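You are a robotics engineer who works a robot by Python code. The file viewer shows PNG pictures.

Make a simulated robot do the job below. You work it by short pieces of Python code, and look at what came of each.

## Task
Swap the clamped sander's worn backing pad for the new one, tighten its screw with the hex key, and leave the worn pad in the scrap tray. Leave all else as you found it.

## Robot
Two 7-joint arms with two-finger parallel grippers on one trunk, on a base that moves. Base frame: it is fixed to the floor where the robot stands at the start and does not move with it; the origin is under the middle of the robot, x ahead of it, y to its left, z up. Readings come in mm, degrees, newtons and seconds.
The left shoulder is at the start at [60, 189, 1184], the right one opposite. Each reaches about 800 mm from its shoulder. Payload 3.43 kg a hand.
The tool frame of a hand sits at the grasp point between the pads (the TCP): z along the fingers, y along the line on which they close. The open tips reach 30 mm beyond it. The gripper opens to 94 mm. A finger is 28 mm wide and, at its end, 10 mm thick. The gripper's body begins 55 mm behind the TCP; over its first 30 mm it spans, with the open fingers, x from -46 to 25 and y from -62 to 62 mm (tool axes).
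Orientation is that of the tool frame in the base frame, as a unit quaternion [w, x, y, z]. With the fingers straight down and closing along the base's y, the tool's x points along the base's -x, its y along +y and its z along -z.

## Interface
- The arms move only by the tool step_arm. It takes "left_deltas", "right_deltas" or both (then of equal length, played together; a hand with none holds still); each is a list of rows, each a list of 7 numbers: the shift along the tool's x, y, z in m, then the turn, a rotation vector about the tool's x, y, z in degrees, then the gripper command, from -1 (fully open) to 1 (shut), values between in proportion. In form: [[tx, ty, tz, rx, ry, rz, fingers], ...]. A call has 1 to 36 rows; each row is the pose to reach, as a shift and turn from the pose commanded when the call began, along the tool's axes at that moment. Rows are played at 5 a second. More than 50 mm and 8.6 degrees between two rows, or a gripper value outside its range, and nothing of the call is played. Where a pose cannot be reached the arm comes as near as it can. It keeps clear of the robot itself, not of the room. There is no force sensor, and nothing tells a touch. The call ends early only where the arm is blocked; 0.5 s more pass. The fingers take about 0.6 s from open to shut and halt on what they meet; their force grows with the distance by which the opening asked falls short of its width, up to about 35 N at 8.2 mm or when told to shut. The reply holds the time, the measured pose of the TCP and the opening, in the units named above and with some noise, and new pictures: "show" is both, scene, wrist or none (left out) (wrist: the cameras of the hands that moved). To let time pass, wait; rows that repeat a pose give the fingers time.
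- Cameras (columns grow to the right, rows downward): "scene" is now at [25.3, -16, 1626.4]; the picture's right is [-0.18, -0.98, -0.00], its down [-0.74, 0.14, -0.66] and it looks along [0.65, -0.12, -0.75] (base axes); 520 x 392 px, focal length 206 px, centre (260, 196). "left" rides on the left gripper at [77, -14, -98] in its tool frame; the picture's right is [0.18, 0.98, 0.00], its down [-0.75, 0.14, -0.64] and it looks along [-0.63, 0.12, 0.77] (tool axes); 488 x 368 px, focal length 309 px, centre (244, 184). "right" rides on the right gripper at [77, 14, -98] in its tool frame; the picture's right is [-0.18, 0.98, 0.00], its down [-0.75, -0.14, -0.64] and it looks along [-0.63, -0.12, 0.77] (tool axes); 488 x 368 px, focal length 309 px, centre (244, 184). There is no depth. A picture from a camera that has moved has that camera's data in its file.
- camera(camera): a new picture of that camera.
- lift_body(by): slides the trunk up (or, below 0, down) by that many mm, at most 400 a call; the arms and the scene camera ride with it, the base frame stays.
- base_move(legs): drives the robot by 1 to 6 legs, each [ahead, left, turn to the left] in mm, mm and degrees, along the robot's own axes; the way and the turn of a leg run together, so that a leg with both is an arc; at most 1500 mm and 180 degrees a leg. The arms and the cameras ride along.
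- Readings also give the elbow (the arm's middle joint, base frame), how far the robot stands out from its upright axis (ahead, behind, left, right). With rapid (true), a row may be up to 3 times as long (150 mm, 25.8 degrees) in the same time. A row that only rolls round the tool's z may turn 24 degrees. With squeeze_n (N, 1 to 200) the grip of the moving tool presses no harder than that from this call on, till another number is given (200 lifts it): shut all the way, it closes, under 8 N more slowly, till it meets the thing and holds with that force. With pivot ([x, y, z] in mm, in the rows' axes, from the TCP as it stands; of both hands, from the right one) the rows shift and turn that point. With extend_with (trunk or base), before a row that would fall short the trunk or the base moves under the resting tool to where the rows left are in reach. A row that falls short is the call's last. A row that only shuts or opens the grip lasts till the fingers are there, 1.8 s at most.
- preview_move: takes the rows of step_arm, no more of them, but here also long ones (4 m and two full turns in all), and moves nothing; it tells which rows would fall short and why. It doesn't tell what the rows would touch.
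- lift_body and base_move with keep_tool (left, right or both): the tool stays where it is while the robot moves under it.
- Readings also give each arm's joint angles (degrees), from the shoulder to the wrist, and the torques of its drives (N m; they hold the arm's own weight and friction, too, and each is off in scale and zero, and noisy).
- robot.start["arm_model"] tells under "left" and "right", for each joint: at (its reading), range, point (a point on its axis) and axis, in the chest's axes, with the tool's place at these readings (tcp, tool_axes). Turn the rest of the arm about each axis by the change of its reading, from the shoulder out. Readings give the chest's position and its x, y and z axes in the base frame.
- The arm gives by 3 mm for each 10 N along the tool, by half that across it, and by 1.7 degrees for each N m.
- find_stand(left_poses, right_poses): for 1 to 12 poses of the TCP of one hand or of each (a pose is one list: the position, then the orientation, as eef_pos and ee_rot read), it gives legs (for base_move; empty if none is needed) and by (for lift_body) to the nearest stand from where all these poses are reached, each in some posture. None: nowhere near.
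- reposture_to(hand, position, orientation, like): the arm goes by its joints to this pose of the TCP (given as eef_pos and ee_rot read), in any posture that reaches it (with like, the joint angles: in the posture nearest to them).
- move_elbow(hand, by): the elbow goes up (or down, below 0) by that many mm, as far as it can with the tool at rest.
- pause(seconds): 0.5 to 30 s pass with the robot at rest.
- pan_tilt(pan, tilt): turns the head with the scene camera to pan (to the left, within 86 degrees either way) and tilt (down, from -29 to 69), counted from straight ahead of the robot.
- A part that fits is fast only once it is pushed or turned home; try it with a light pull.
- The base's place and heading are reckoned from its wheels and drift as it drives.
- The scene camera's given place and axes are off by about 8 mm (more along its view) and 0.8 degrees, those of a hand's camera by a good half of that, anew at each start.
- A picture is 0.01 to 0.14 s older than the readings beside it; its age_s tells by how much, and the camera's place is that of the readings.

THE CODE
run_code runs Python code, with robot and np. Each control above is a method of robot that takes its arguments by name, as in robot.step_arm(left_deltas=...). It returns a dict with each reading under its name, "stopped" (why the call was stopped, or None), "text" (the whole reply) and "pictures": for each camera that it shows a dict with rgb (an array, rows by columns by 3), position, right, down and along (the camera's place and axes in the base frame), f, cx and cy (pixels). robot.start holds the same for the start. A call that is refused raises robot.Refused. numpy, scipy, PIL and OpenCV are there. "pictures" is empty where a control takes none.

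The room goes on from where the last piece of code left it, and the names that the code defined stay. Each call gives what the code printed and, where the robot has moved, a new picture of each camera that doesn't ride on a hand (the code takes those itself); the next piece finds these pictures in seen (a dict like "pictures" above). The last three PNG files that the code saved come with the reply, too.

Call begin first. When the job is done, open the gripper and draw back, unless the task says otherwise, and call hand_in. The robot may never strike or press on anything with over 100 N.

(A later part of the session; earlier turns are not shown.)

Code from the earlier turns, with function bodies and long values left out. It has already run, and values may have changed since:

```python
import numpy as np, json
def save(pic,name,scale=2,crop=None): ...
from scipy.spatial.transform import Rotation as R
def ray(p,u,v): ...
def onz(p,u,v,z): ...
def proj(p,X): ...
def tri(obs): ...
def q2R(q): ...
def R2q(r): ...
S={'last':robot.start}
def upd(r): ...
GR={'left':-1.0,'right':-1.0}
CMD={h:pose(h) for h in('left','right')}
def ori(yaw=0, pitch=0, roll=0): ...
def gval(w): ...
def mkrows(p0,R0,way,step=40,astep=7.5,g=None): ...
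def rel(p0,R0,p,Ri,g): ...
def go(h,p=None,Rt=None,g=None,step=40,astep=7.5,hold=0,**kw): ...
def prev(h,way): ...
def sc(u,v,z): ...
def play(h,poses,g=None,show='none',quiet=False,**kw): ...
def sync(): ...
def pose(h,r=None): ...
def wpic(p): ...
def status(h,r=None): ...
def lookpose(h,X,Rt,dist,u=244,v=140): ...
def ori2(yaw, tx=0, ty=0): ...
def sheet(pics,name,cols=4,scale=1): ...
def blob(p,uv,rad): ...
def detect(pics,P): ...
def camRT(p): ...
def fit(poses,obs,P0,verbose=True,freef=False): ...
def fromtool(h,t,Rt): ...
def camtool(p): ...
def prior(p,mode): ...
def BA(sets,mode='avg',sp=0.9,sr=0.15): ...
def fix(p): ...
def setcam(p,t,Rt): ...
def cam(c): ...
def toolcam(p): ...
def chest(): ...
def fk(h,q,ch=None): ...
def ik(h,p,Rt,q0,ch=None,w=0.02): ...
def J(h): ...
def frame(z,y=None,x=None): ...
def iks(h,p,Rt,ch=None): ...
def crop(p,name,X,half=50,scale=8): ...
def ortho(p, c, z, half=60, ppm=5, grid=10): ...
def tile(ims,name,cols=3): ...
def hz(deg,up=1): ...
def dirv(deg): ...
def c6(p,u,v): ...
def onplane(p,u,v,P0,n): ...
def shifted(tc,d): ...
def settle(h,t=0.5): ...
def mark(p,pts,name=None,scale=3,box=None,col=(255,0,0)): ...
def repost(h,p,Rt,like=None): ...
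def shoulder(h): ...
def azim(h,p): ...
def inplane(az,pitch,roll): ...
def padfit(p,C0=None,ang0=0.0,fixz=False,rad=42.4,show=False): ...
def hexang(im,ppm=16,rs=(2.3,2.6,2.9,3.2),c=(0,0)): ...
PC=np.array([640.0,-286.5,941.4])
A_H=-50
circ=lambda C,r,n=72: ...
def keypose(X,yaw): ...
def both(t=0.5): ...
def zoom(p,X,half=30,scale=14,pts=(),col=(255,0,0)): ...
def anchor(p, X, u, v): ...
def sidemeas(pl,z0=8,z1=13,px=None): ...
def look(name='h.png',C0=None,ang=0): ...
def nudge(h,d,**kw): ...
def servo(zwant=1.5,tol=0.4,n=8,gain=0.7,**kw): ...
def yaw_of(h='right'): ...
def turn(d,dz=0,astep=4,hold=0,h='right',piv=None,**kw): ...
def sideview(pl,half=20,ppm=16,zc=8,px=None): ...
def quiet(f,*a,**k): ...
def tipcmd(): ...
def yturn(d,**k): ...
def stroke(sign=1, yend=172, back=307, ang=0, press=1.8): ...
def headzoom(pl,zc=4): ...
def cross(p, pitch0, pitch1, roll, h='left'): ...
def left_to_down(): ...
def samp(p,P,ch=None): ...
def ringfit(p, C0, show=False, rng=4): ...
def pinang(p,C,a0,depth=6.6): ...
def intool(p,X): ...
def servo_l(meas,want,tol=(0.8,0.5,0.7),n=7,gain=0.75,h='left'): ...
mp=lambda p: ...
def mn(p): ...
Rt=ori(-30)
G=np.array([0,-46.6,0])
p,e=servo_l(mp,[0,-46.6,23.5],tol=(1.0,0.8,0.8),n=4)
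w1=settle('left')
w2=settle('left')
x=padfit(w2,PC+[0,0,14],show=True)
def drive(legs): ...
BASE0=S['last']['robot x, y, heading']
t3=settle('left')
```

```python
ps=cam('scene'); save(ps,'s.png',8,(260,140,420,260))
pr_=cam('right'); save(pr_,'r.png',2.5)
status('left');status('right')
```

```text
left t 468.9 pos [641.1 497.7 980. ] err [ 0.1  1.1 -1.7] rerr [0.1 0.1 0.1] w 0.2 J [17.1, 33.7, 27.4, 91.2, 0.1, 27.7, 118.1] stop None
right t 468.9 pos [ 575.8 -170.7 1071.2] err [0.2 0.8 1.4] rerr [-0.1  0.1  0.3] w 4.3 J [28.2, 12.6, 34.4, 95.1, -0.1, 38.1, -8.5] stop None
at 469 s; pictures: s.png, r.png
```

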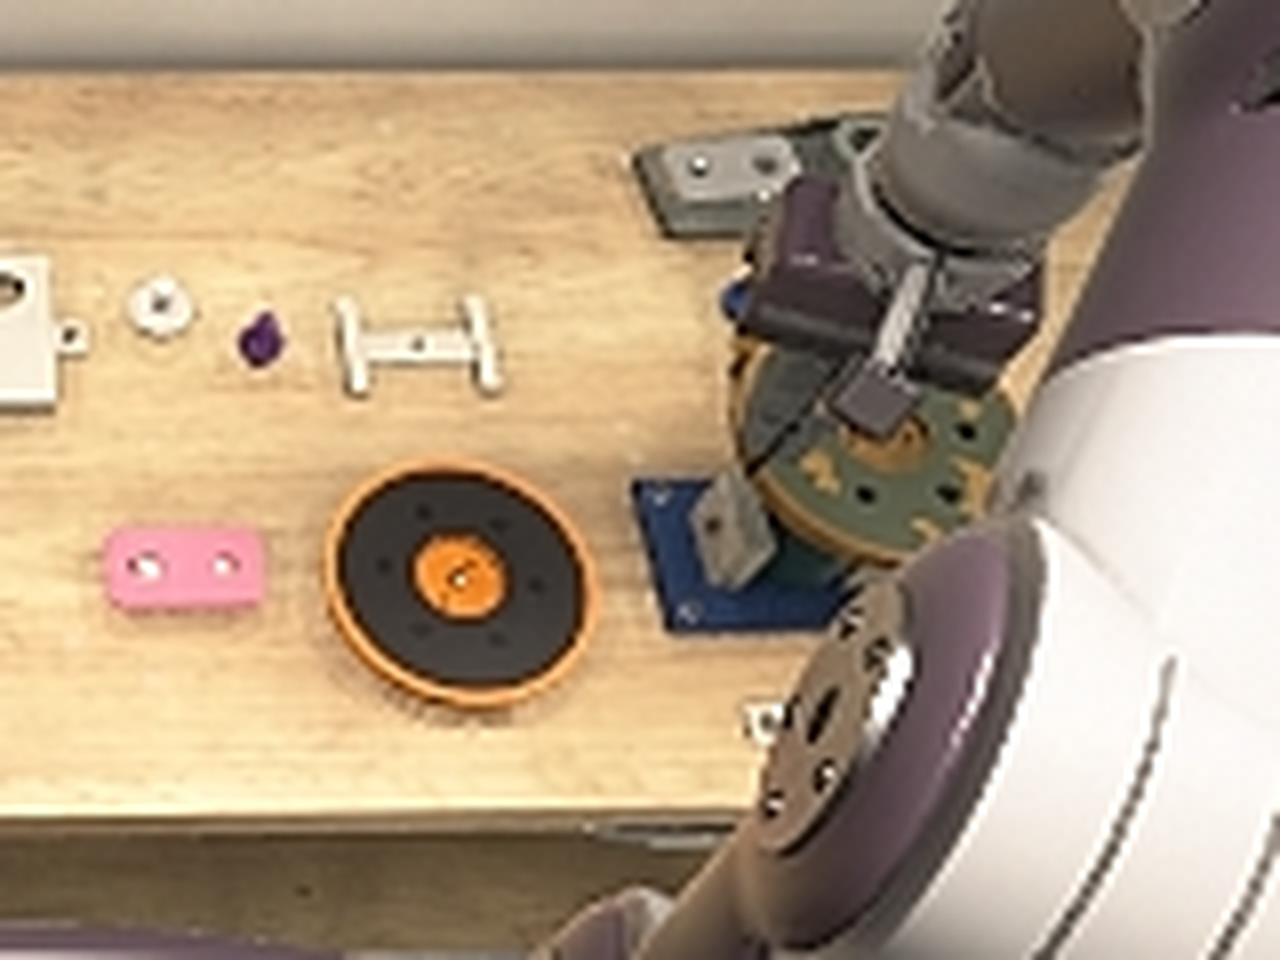

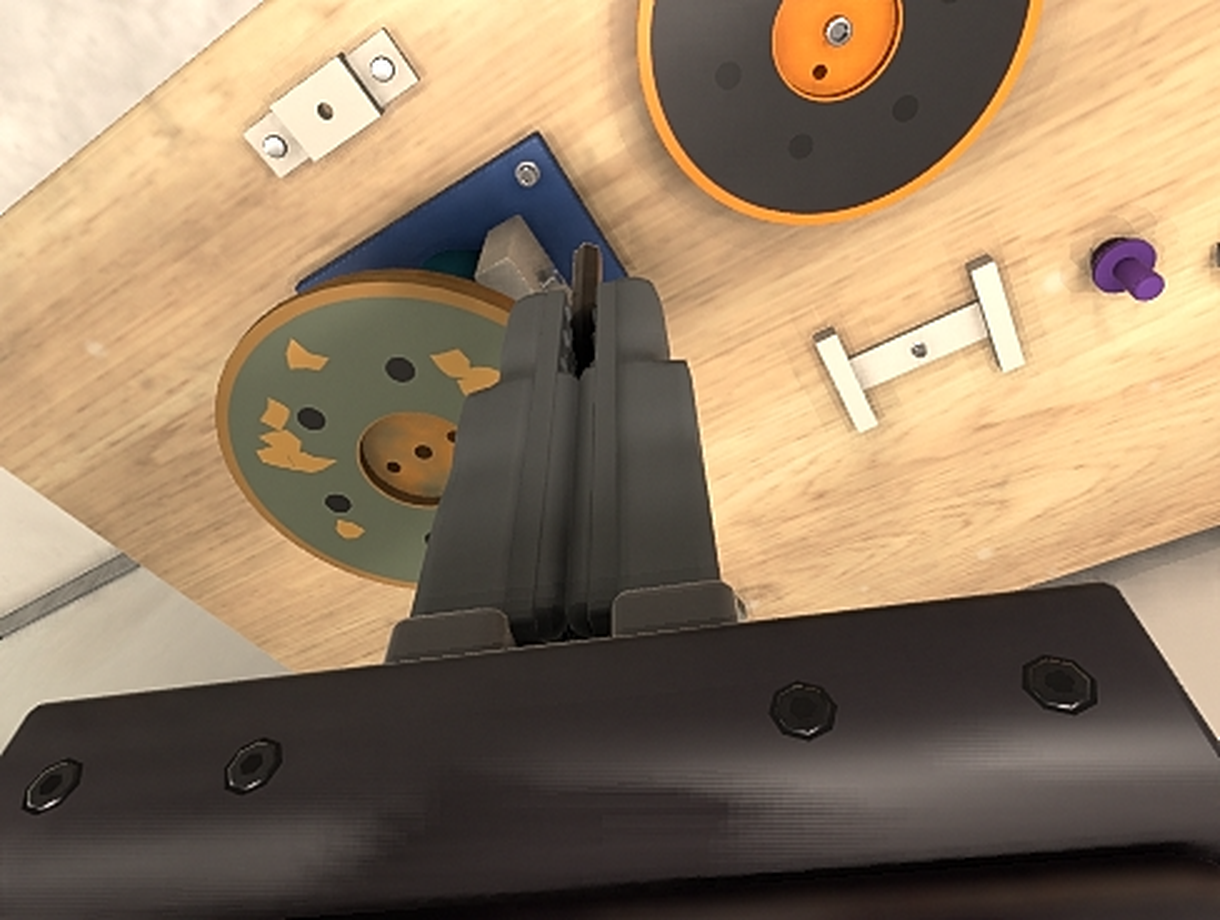

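```python
r=drive([[0,-330,0]])
go('left',[640,100,1020],ori(40),g=-1,quiet=True); go('left',[620,-150,1040],ori(-30),quiet=True)
Rt=ori(-40); go('left',lookpose('left',PC,Rt,220,244,120),Rt)
f1=settle('left'); x=padfit(f1,show=True)
Rt=ori2(-80,5,-20); go('left',lookpose('left',PC,Rt,240,244,120),Rt)
f2=settle('left'); x2=padfit(f2,show=True)
tile([mark(f1,circ(PC,75)+[PC],None,2),mark(f2,circ(PC,75)+[PC],None,2)],'h.png',2)
```

```text
base None [214.3, -79.0, 12.7] [ 193.5 -125.2 1231.6]
left t 478.2 pos [ 617.2 -275.3 1039.6] err [ 0.1 -0.4  2.3] rerr [-0.1  0.3  0.2] w 93.4 J [-42.2, 44.3, 15.6, 70.3, 0.3, 49.9, 2.8] stop None
pad [ 637.3 -284.6  941.8   -0.1] n 6 maxres 0.14
left t 480.4 pos [ 618.8 -217.8 1037. ] err [ 1.4 -0.4  1.6] rerr [-0.   0.1  0.2] w 93.4 J [-30.6, 24.0, 34.2, 86.0, 36.0, 24.9, -80.1] stop None
pad [ 637.  -284.4  942.    -0.2] n 6 maxres 0.15
at 481 s; pictures: scene, h.png
```

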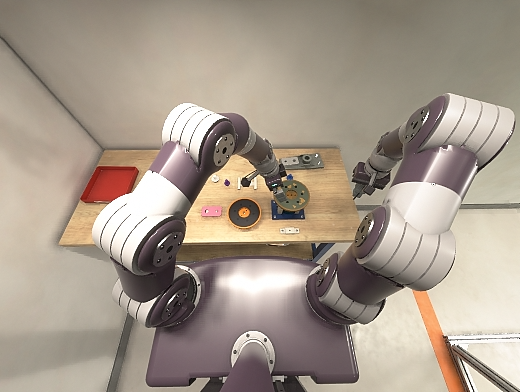

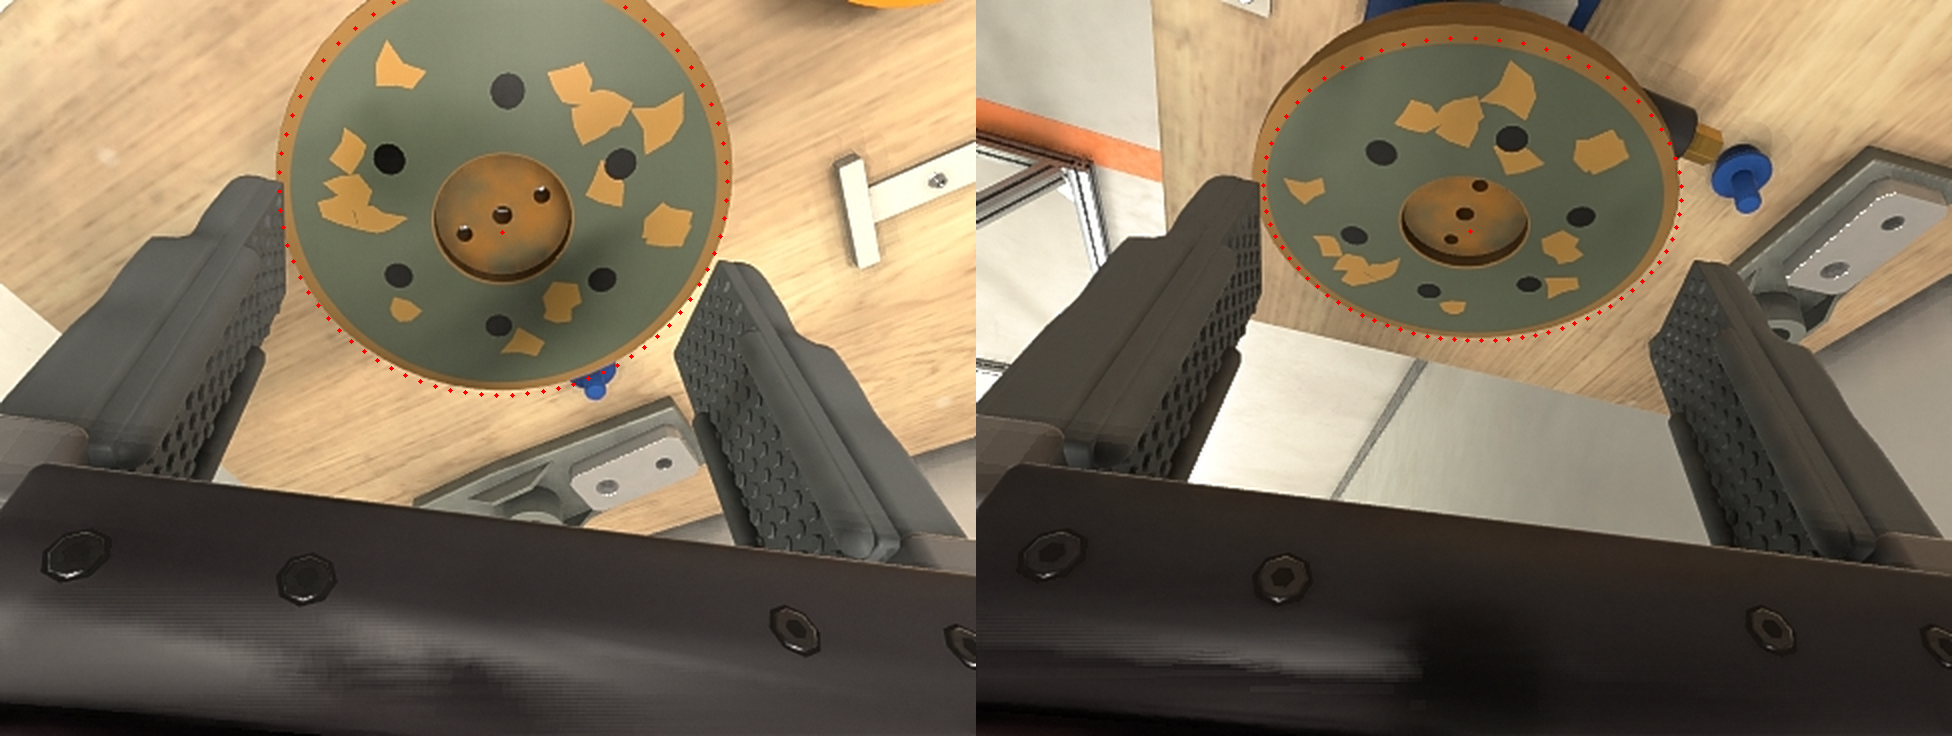

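```python
PC=np.array([637.2,-284.5,941.7]); HEAD=PC-[0,0,0.8]
def left_to_level():
    p=np.array([710,-70,1040.]); az=azim('left',p)
    for w in [(p,inplane(az,0,0)),(p,inplane(az,0,90))]:
        go('left',*w,quiet=True)
        if S['fail']: return
    if cross(p,0,45,90):
        go('left',p+[0,0,10],inplane(az,90,90))
go('left',[650,-150,1040],ori(-50),g=gval(38),quiet=True)
left_to_level()
go('left',[590,-150,1040],hz(-40,-1),quiet=True)
way=[(PC-dirv(A_H)*150+[0,0,60],hz(A_H,-1)),(PC-dirv(A_H)*125+[0,0,-8],hz(A_H,-1)),(PC-dirv(A_H)*82+[0,0,-8],hz(A_H,-1))]
go('left',*way[0],quiet=True); go('left',*way[1],step=20)
g1=settle('left')
tile([mark(g1,circ(PC,75)+circ(PC-[0,0,16],73)+[PC],None,3)],'h.png',1)
```

```text
left t 489.1 pos [ 709.9  -73.5 1042.3] err [-0.1 -3.5  2.3] rerr [0.1 0.  0. ] w 37.8 J [-16.0, 18.8, 41.2, 100.5, 1.2, -25.5, 89.3] stop None
daz 0
left t 490.9 pos [ 711.3  -71.8 1050.6] err [ 1.3 -1.8  0.6] rerr [-0.2  0.2 -0.1] w 37.8 J [-15.8, 31.8, 61.7, 87.4, 0.3, -91.0, 90.2] stop None
left t 494.3 pos [ 556.2 -192.6  933.5] err [-0.6 -3.9 -0.2] rerr [ 0.1 -0.1  0.2] w 37.8 J [-29.0, 54.3, 70.9, 71.4, -20.9, -105.7, 84.1] stop None
at 495 s; pictures: scene, h.png
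```

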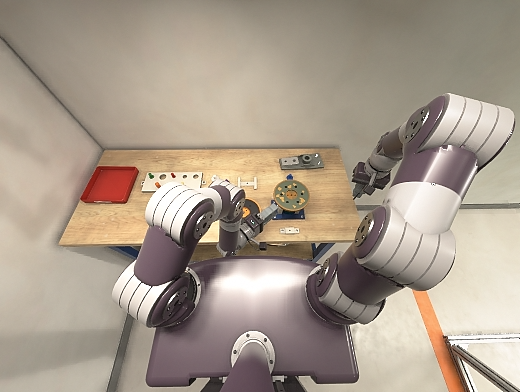

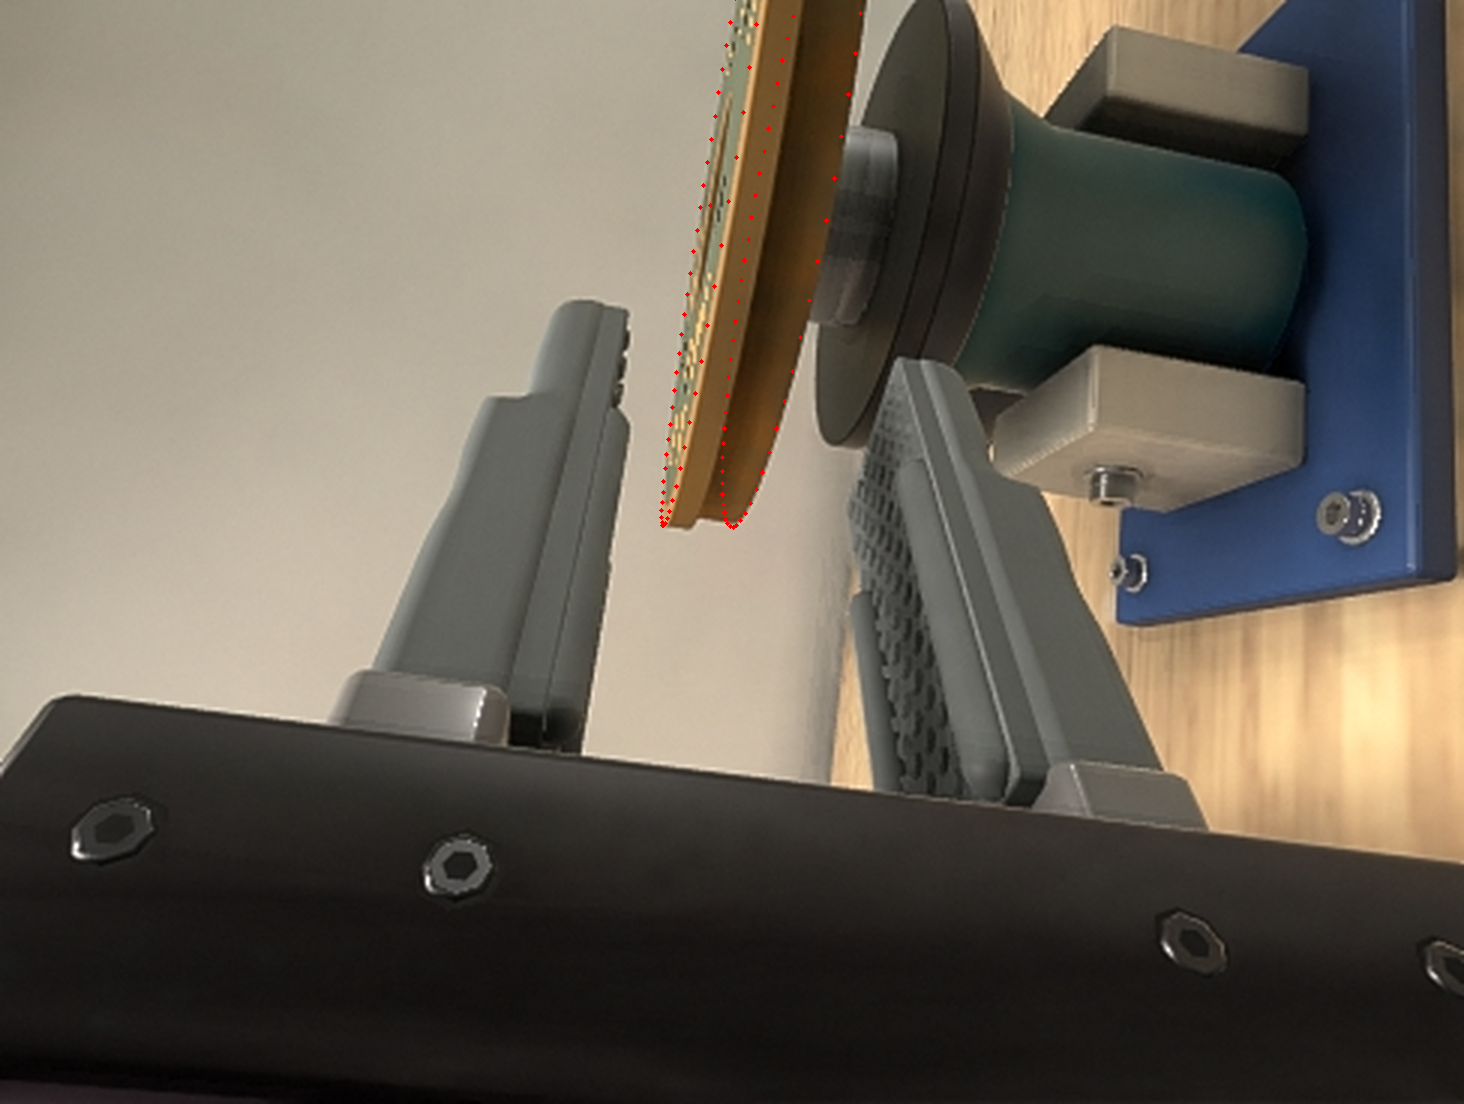

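```python
err=g1['T'][0]-CMD['left'][0]; print(err)
go('left',g=gval(32),hold=2,quiet=True)
go('left',PC-dirv(A_H)*80+[0,0,-8]-err*0.7,step=10,quiet=True)
go('left',g=1.0,hold=4)
L0=settle('left'); RIM2=(CMD['left'],L0['T']); print('pad in tool',intool(L0,PC),S['last']['left_joint torques'])
Ls=[L0]
for dz in(8,8,8):
    nudge('left',[0,0,dz],step=2); Ls.append(settle('left')); print(S['last']['left_joint torques'])
    if S['last']['left_grip_width']<13 or pose('left')[0][2]<CMD['left'][0][2]-4: break
tile([mark(p,[],None,4,(190,0,430,200)) for p in Ls],'h.png',2)
```

```text
[-0.1 -3.7  1.4]
left t 498.5 pos [ 586.7 -222.5  933.1] err [ 0.9 -1.9  0.3] rerr [0.3 0.3 0.3] w 15.5 J [-32.0, 55.6, 66.1, 68.3, -17.4, -99.4, 87.0] stop None
pad in tool [ 1.7 -7.8 80.4] [-0.08, -12.43, -5.21, -1.01, -0.08, -1.55, 0.03]
left t 500.2 pos [ 586.5 -222.5  941.3] err [ 0.7 -1.9  0.5] rerr [0.3 0.3 0.3] w 15.5 J [-32.1, 53.5, 66.3, 69.9, -17.2, -98.9, 87.2] stop None
[-0.05, -12.66, -5.4, -1.07, -0.09, -1.73, 0.01]
left t 501.8 pos [ 587.7 -222.5  950.3] err [ 1.8 -1.8  1.5] rerr [0.1 0.1 0.4] w 15.5 J [-32.0, 52.0, 66.7, 71.0, -17.3, -99.3, 87.1] stop None
[-0.09, -12.7, -5.59, -1.09, -0.07, -1.74, 0.0]
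left t 503.5 pos [ 587.6 -223.5  955.7] err [ 1.7 -2.8 -1.1] rerr [-0.  -0.   0.5] w 15.5 J [-32.2, 50.1, 66.9, 72.5, -17.0, -99.2, 87.2] stop None
[-0.01, -12.4, -5.77, -1.2, -0.04, -1.71, 0.01]
at 504 s; pictures: scene, h.png
```

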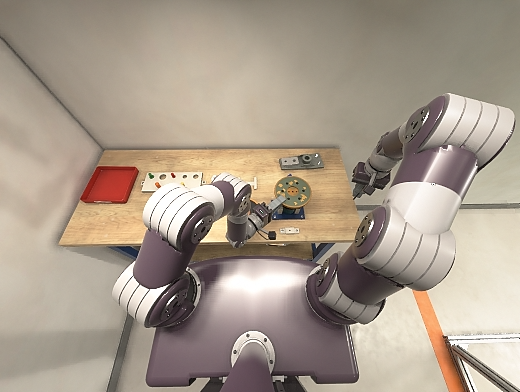

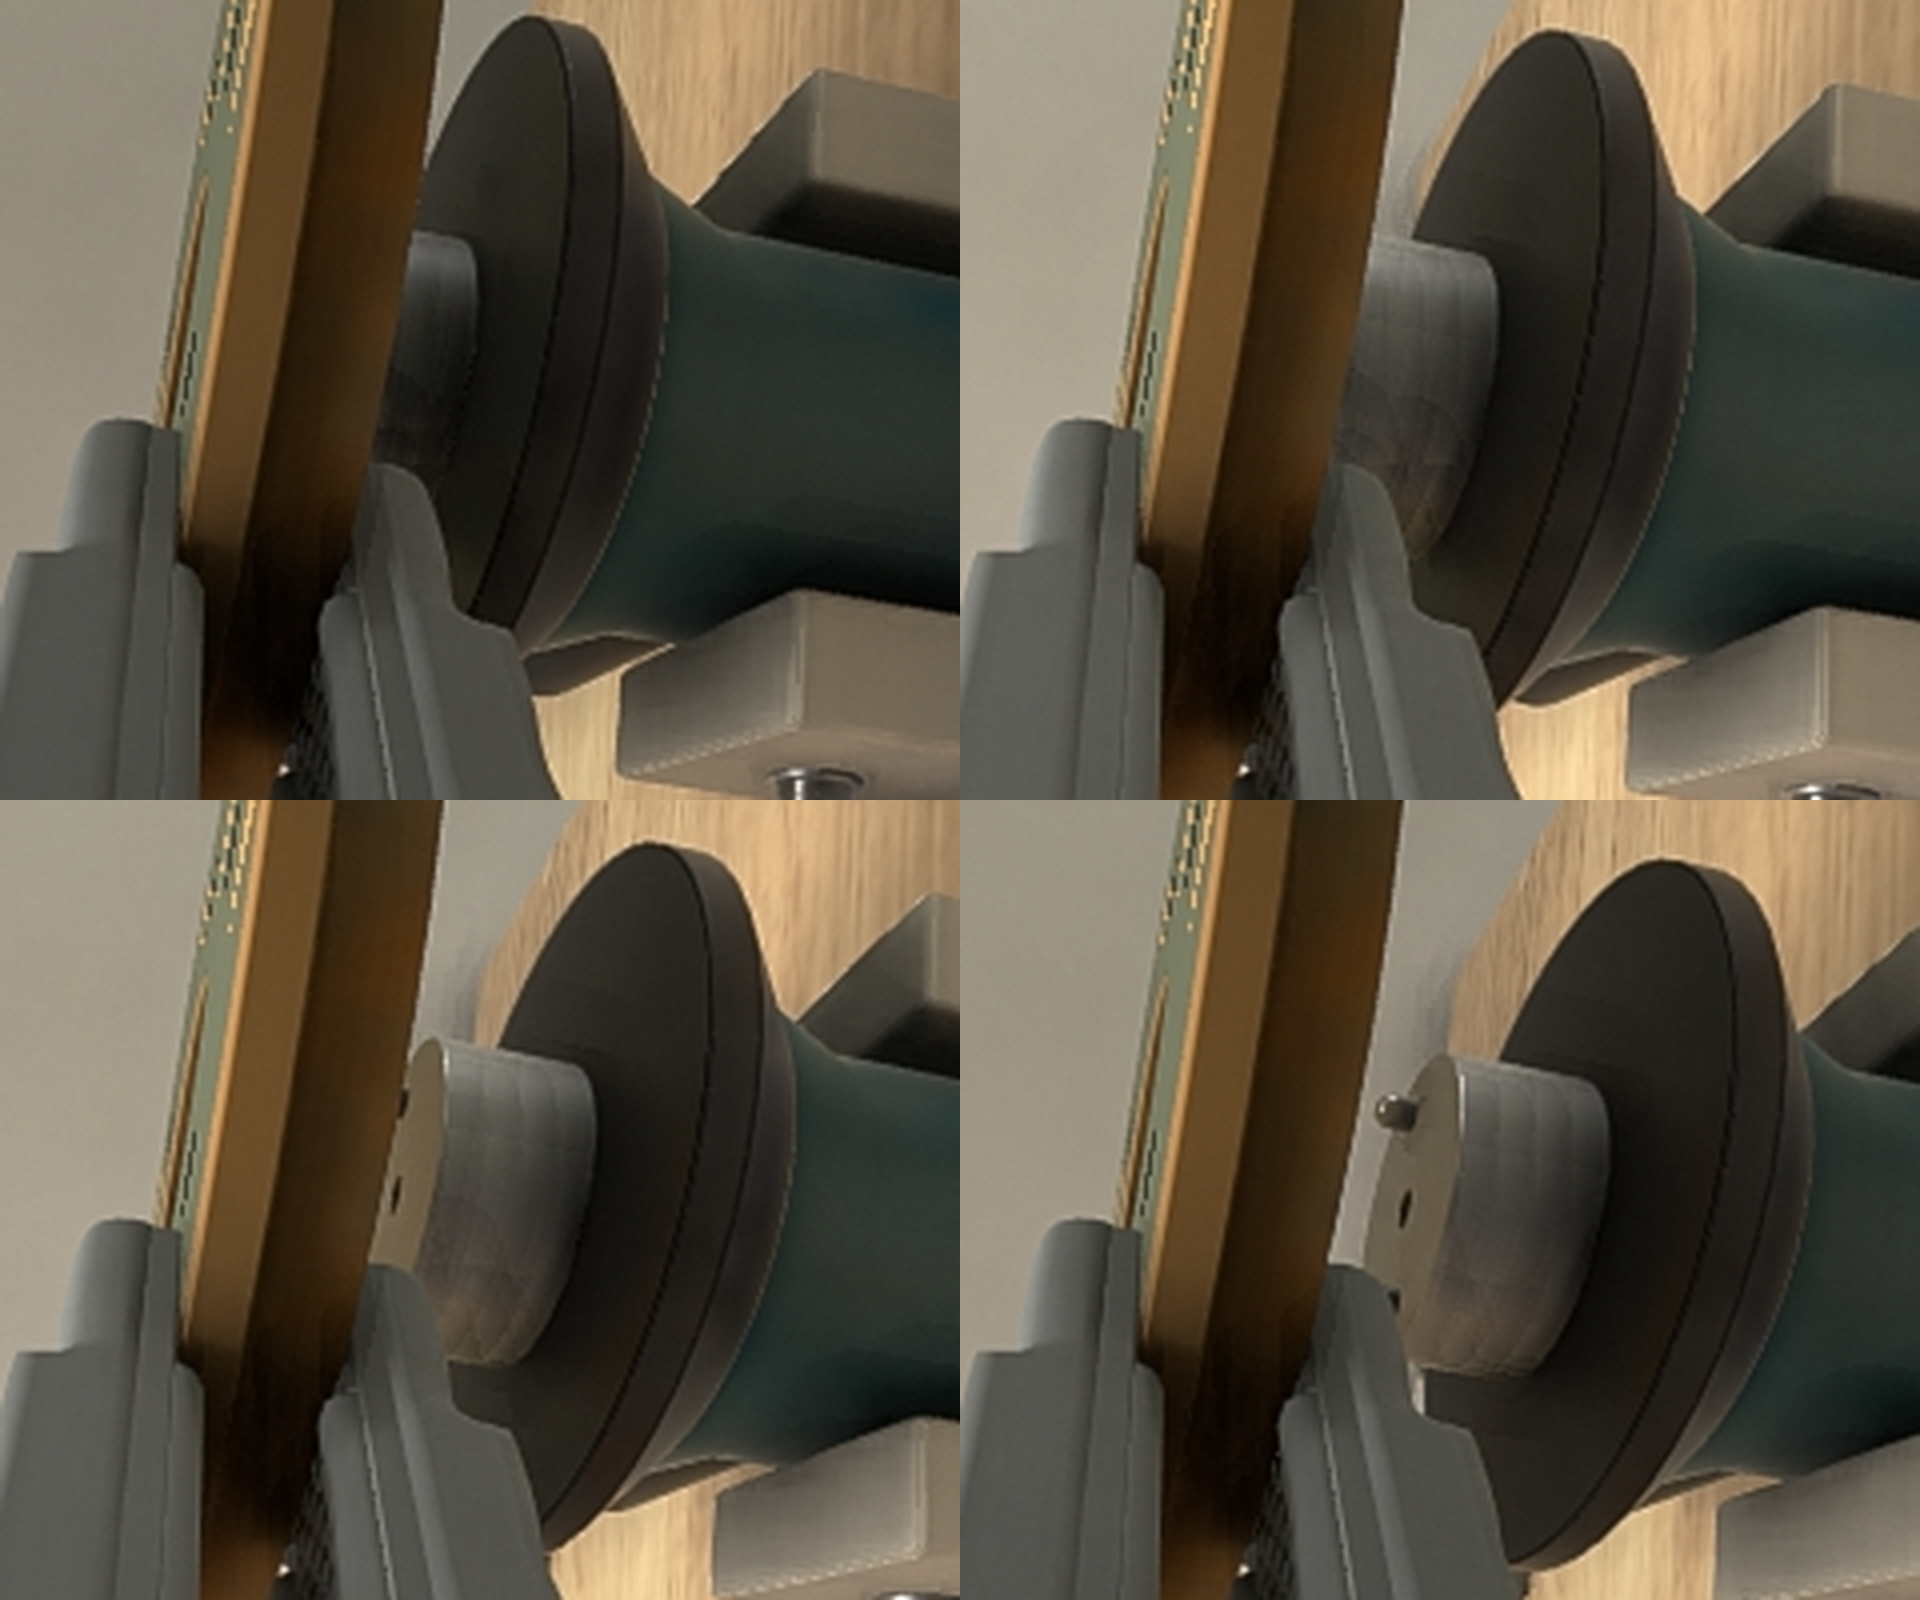

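```python
nudge('left',[0,0,20],step=5,quiet=True); upd(robot.pause(seconds=3)); L4=cam('left'); status('left')
def tilt(a,th): return frame(dirv(a)*np.cos(np.radians(th))-np.array([0,0,np.sin(np.radians(th))]),y=[0,0,-1])
TC=np.array([783.5,571.5,804.]); A_T=44; TH=31
Rt=tilt(A_T,TH); far=TC+dirv(A_T)*(73+10)
PLACE=far-Rt.apply([0,8,153]); print(PLACE)
way=[(np.array([640,-120,985.]),hz(-25,-1)),(np.array([690,40,985.]),hz(0,-1)),(np.array([690,250,985.]),hz(25,-1)),(np.array([710,450,980.]),tilt(42,15)),(PLACE+[0,0,50],Rt),(PLACE,Rt),(PLACE-[0,0,12],Rt)]
r=prev('left',way)
tile([mark(p,[],None,4,(190,0,430,200)) for p in (L0,L4)],'h.png',2)
```

```text
left t 508.2 pos [ 584.7 -224.3  975.1] err [-1.2 -3.7 -1.7] rerr [-0.  -0.   0.5] w 15.5 J [-32.4, 45.0, 67.7, 76.8, -16.9, -99.2, 87.3] stop None
[751.8 540.9 889.7]
every row is in reach
at 508 s; pictures: scene, h.png
```

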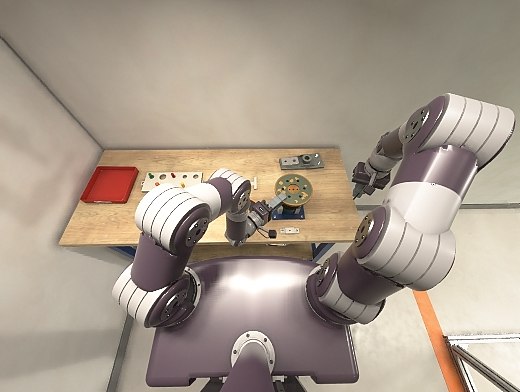

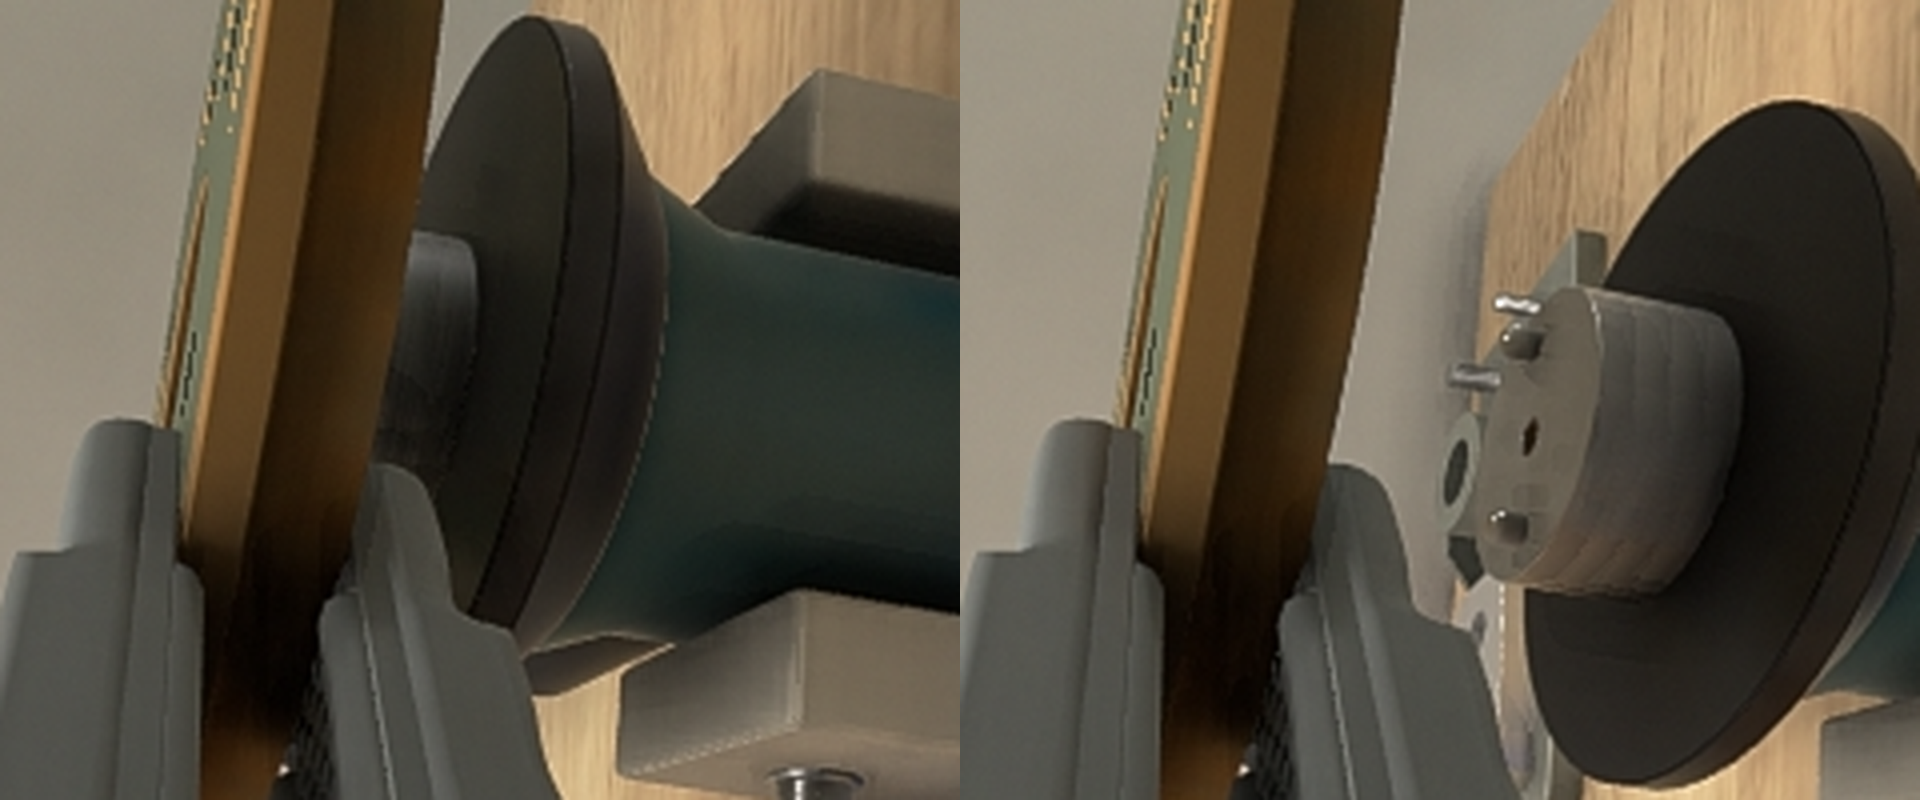

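```python
for w in way[:5]:
    go('left',*w,step=20,astep=4)
    if S['fail'] or S['last']['left_grip_width']<13: break
t4=settle('left')
TRAY=np.array([[687,477,833],[880,467,833],[886,664,833],[692,671,833.]])+[-2.8,2,0]
edge=lambda P,n=12:[P[i]+(P[(i+1)%4]-P[i])*k/n for i in range(4) for k in range(n)]
tile([mark(t4,edge(TRAY),None,3)],'h.png',1)
```

```text
left t 510.0 pos [ 643.4 -120.3  987.9] err [ 3.4 -0.3  2.9] rerr [-0.1  0.1  0.3] w 15.5 J [-24.6, 41.8, 69.4, 80.2, 0.4, -101.4, 90.3] stop None
left t 512.4 pos [690.7  38.7 985.7] err [ 0.7 -1.3  0.7] rerr [0.  0.3 0.3] w 15.5 J [-4.9, 42.2, 68.5, 78.9, 5.8, -99.3, 90.9] stop None
left t 515.5 pos [688.4 246.9 985.9] err [-1.6 -3.1  0.9] rerr [-0.1 -0.  -0. ] w 15.5 J [22.3, 44.6, 64.9, 74.3, 3.2, -93.8, 90.4] stop None
left t 518.2 pos [710.4 448.  980.6] err [ 0.4 -2.   0.6] rerr [-0.3 -0.1  0. ] w 15.5 J [40.0, 50.5, 46.3, 63.8, 3.0, -55.6, 89.3] stop None
left t 520.0 pos [750.3 539.4 939.1] err [-1.5 -1.6 -0.6] rerr [ 0.2 -0.1 -0. ] w 15.5 J [44.5, 72.8, 23.8, 42.0, 0.0, -17.8, 90.2] stop None
at 520 s; pictures: scene, h.png
```

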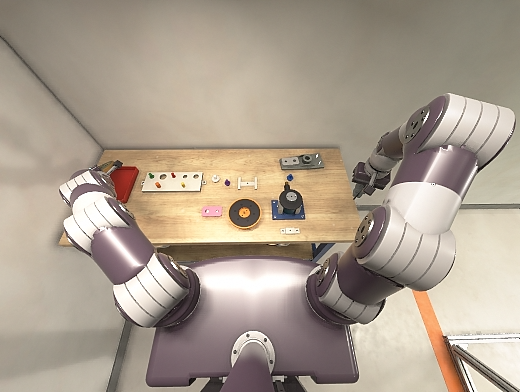

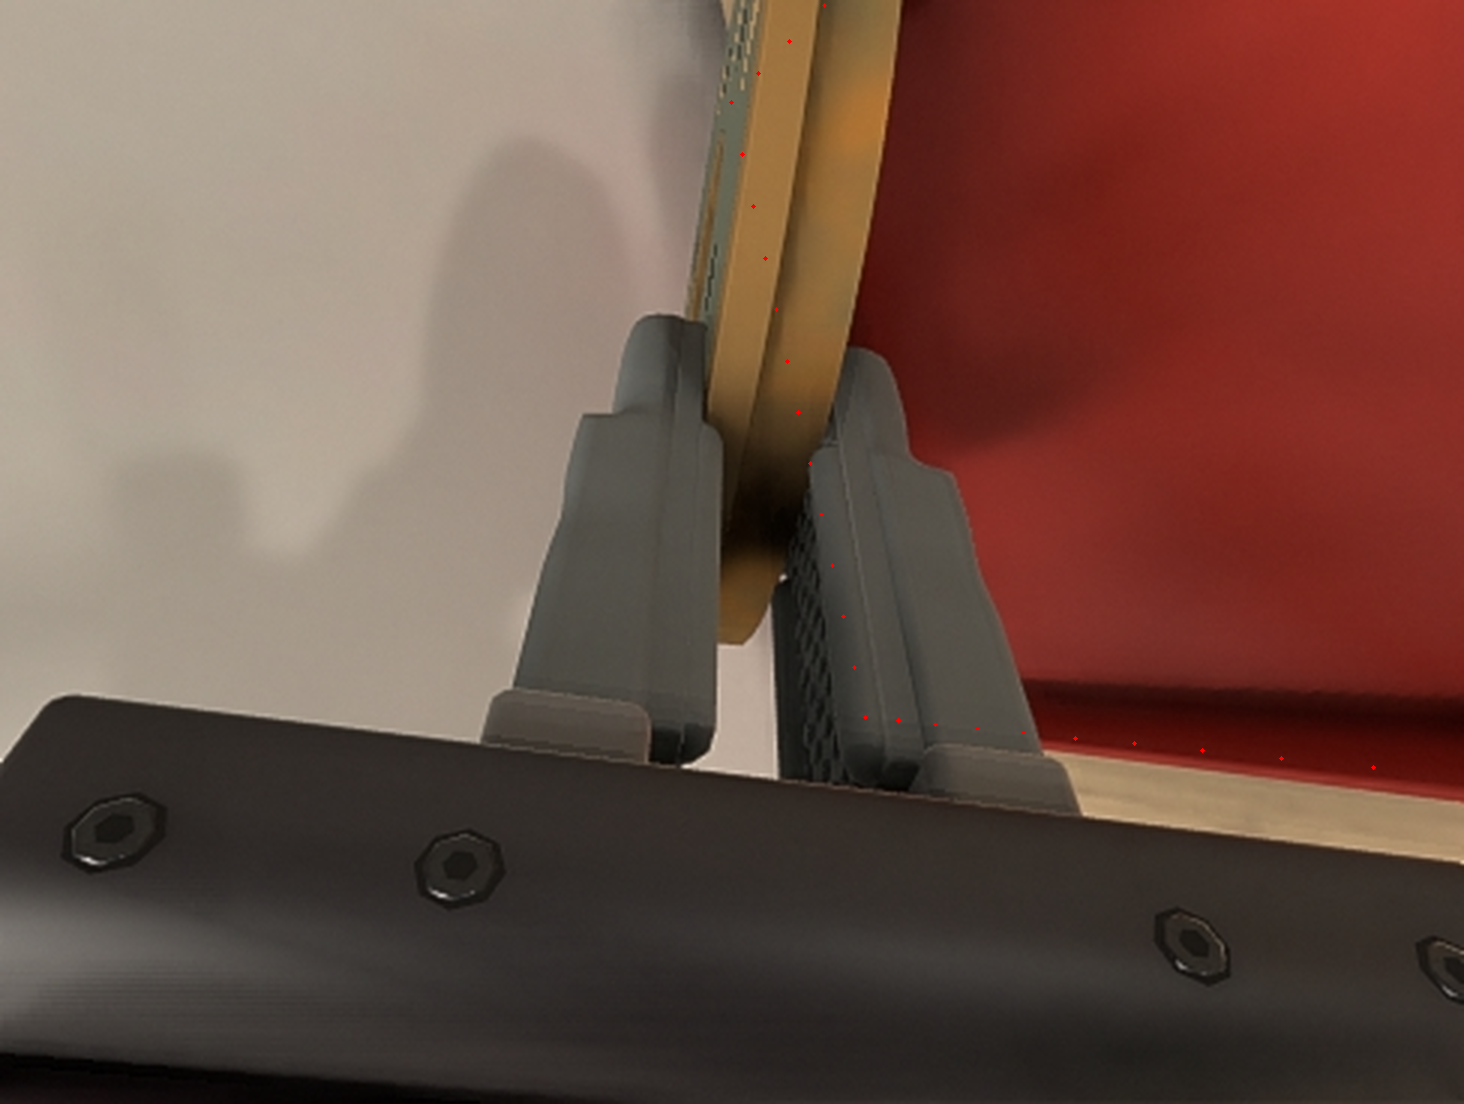

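```python
PL=PLACE+[-2,-4,0]
go('left',PL+[0,0,12],step=8); print(S['last']['left_joint torques']); tq0=S['last']['left_joint torques'][5]
for i in range(7):
    nudge('left',[0,0,-3],step=1.5,hold=1,quiet=True); tq=S['last']['left_joint torques']; print(round(CMD['left'][0][2]-PL[2]),pose('left')[0],tq)
    if tq[5]-tq0>0.25: break
t5=settle('left'); tile([mark(t5,[],None,2)],'h.png',1)
```

```text
left t 522.0 pos [748.2 535.4 901.7] err [-1.6 -1.5  0. ] rerr [-0.1 -0.  -0. ] w 15.5 J [44.3, 80.1, 21.8, 37.6, 0.4, -18.5, 89.8] stop None
[0.02, -19.66, -10.47, -5.1, -0.01, -1.49, 0.03]
9 [747.  535.2 900.1] [-0.49, -19.04, -10.5, -5.24, 0.08, -1.41, -0.03]
6 [748.  535.2 895.3] [-0.04, -20.0, -10.28, -5.31, -0.01, -1.55, 0.0]
3 [748.2 534.7 893.4] [0.11, -19.55, -10.58, -5.46, -0.01, -1.55, 0.03]
0 [747.9 535.9 889.6] [0.14, -20.16, -10.15, -5.32, -0.02, -1.54, 0.03]
-3 [747.5 534.9 888.8] [0.1, -18.62, -10.01, -4.93, -0.04, -1.22, 0.03]
at 527 s; pictures: scene, h.png
```

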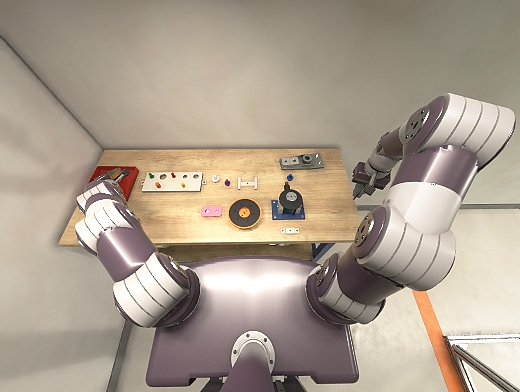

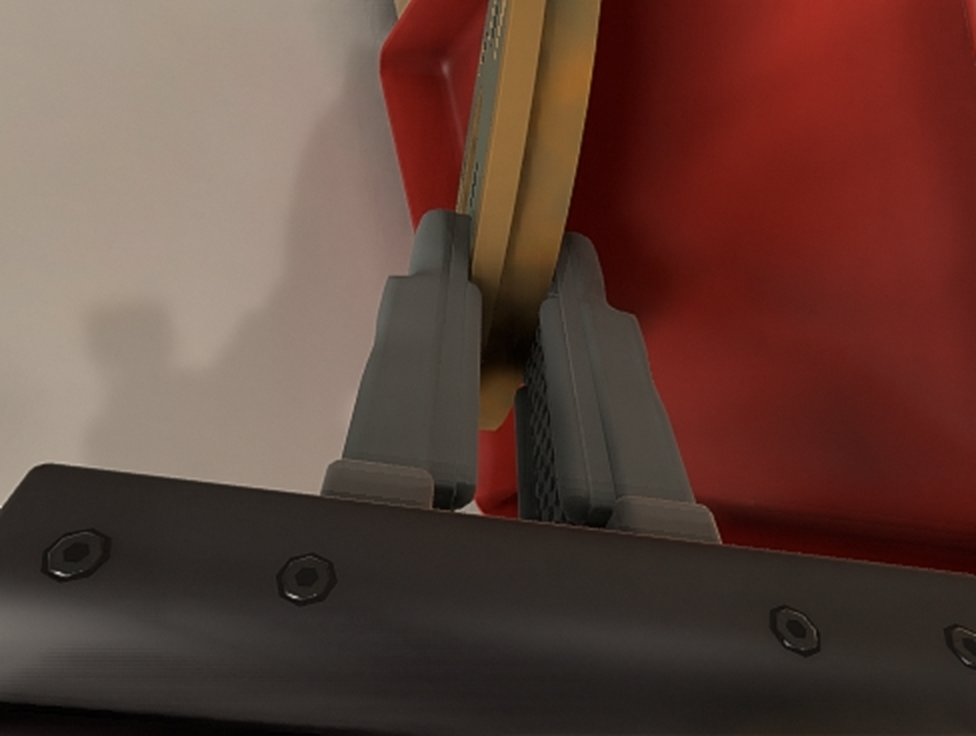

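```python
def ramp(h,w0,w1,n=20):
    rows=[[0,0,0,0,0,0,gval(w)] for w in np.linspace(w0,w1,n)]
    r=upd(robot.step_arm(**{h+'_deltas':rows},show='none')); GR[h]=gval(w1); status(h); return r
ramp('left',16,94,22)
t6=settle('left'); print(S['last']['left_joint torques'])
nudge('left',[0,0,-6],step=2); print(S['last']['left_joint torques'])
t7=settle('left')
tile([mark(t6,[],None,2),mark(t7,[],None,2)],'h.png',2)
```

```text
left t 531.8 pos [747.8 534.3 888.9] err [-2.1 -2.6  2.2] rerr [-0.1  0.1  0. ] w 93.5 J [44.2, 83.7, 20.1, 35.1, 1.2, -17.8, 89.1] stop None
[-0.09, -18.86, -10.04, -4.87, 0.02, -1.3, 0.01]
left t 533.2 pos [750.1 533.7 882.9] err [ 0.3 -3.3  2.2] rerr [ 0.   0.1 -0.1] w 93.5 J [44.2, 85.6, 19.1, 33.8, 1.3, -17.5, 89.0] stop None
[-0.1, -19.52, -9.83, -4.82, 0.05, -1.37, -0.03]
at 534 s; pictures: scene, h.png
```

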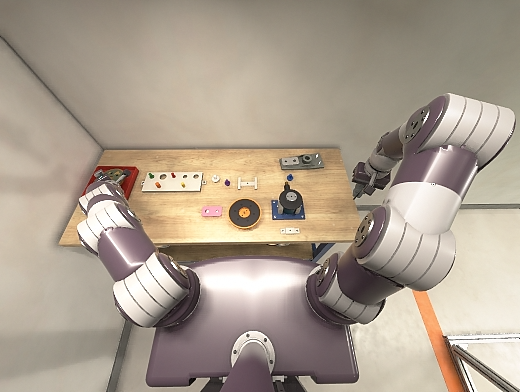

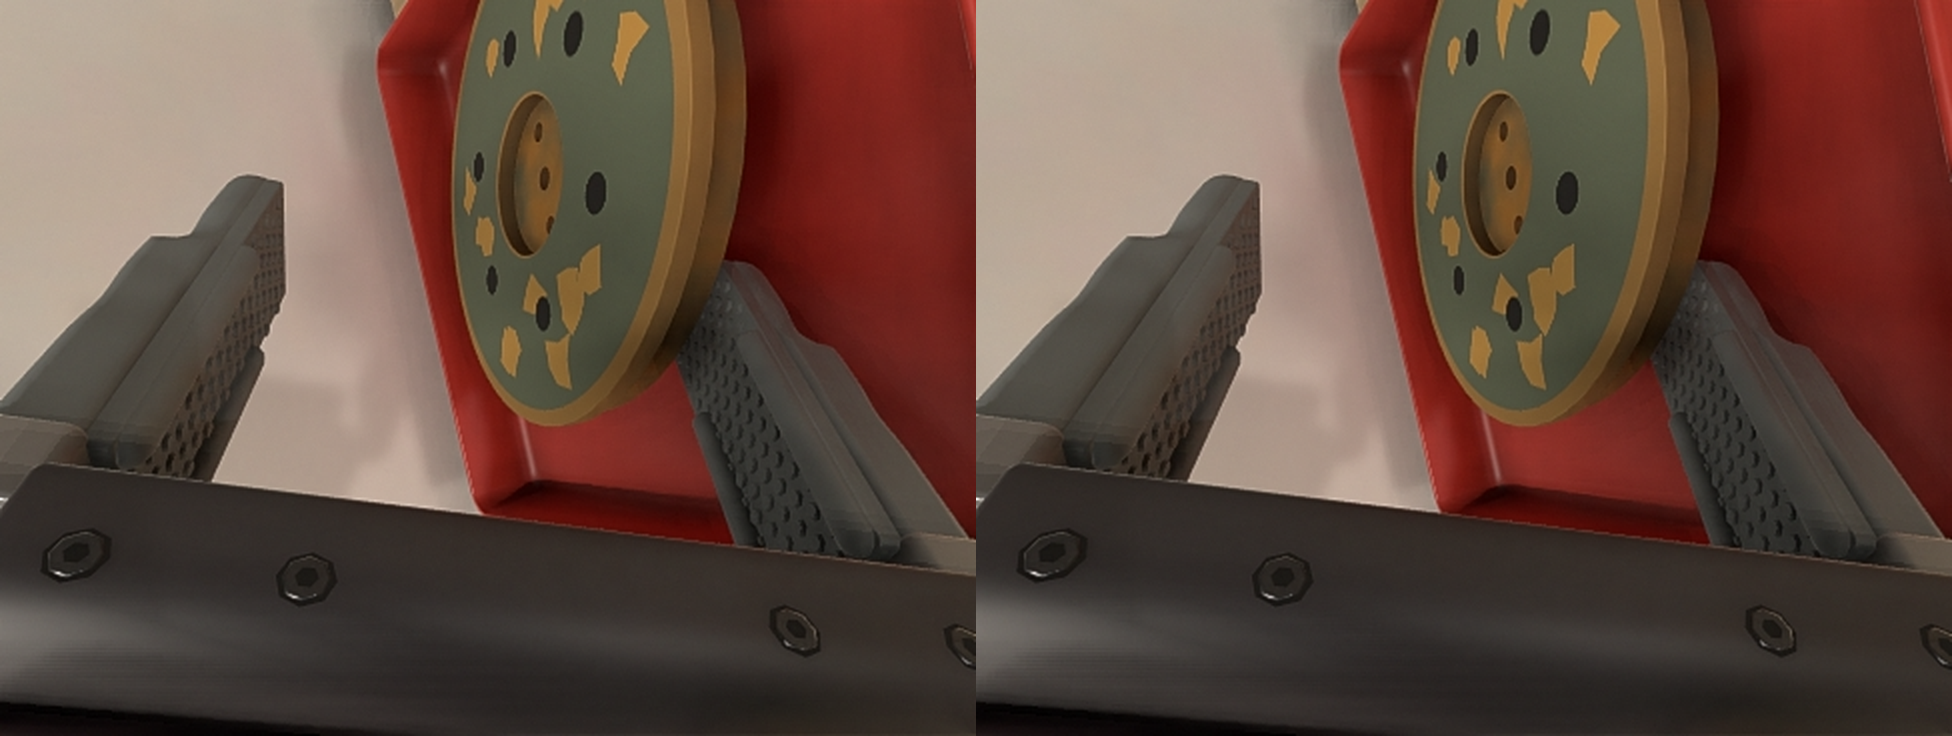

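```python
nudge('left',-dirv(A_T)*20,step=2.5); t8=settle('left'); print(S['last']['left_joint torques'])
tile([mark(t8,[],None,2)],'h.png',1)
```

```text
left t 535.8 pos [734.4 521.  882.7] err [-1.1 -2.   2. ] rerr [-0.1  0.2  0. ] w 93.5 J [44.2, 79.0, 25.3, 39.8, 0.8, -23.1, 89.5] stop None
[-0.06, -18.15, -9.35, -4.3, 0.01, -1.16, 0.01]
at 536 s; pictures: scene, h.png
```

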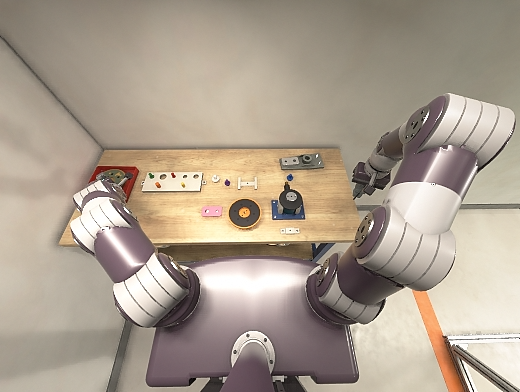

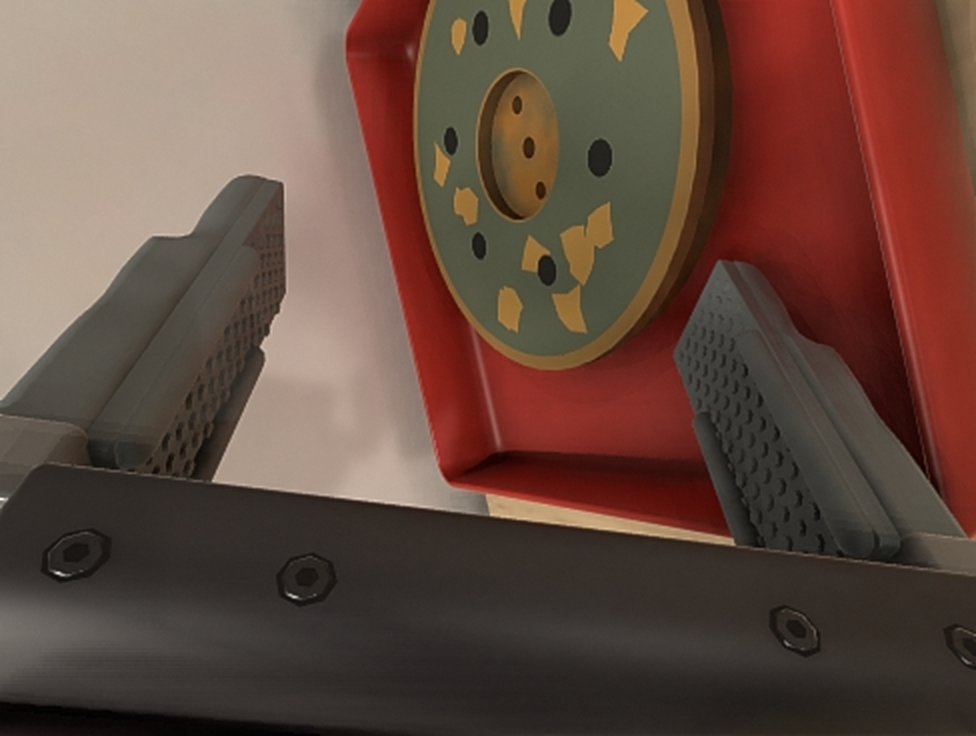

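```python
go('left',CMD['left'][0]-dirv(A_T)*20+[0,0,50],step=10,quiet=True)
go('left',[690,400,985],tilt(38,10),g=gval(34),quiet=True); go('left',[680,250,985],hz(25,-1))
go('right',[560,-330,1060],ori(0),quiet=True)
go('right',[560,-150,1000],ori(0))
e1=settle('right'); ringfit(e1,[607,-83.6,842.5],True)
go('right',[500,-130,1020],ori(0))
e2=settle('right'); ringfit(e2,[607,-83.6,842.5],True)
tile([mark(e1,[],None,2),mark(e2,[[x,y,800] for x in(480,490,500) for y in range(-250,50,25)],None,2)],'h.png',2)
```

```text
left t 541.1 pos [678.1 248.4 986.8] err [-1.9 -1.6  1.8] rerr [-0.1  0.2  0.3] w 33.5 J [23.2, 43.2, 66.7, 74.7, 2.7, -94.5, 90.3] stop None
right t 544.7 pos [ 555.6 -152.5 1003.9] err [-4.4 -2.5  3.9] rerr [-0.1  0.1  0.4] w 4.3 J [-28.7, 16.8, 40.7, 97.1, 0.2, 25.5, 27.6] stop None
ring [608.97, -83.48, 839.17] 104 res [0.27, -0.02] 0.12
right t 546.0 pos [ 498.4 -132.1 1021.3] err [-1.6 -2.1  1.3] rerr [-0.1  0.1  0.4] w 4.3 J [-37.0, 8.5, 42.1, 105.8, 0.2, 23.7, 35.9] stop None
numpy/_core/fromnumeric.py:3860: RuntimeWarning: Mean of empty slice.
  return _methods._mean(a, axis=axis, dtype=dtype,
numpy/_core/_methods.py:144: RuntimeWarning: invalid value encountered in scalar divide
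  ret = ret.dtype.type(ret / rcount)
ring [611.59, -83.85, 836.89] 50 res [nan, 0.01] 0.05
at 546 s; pictures: scene, h.png
```

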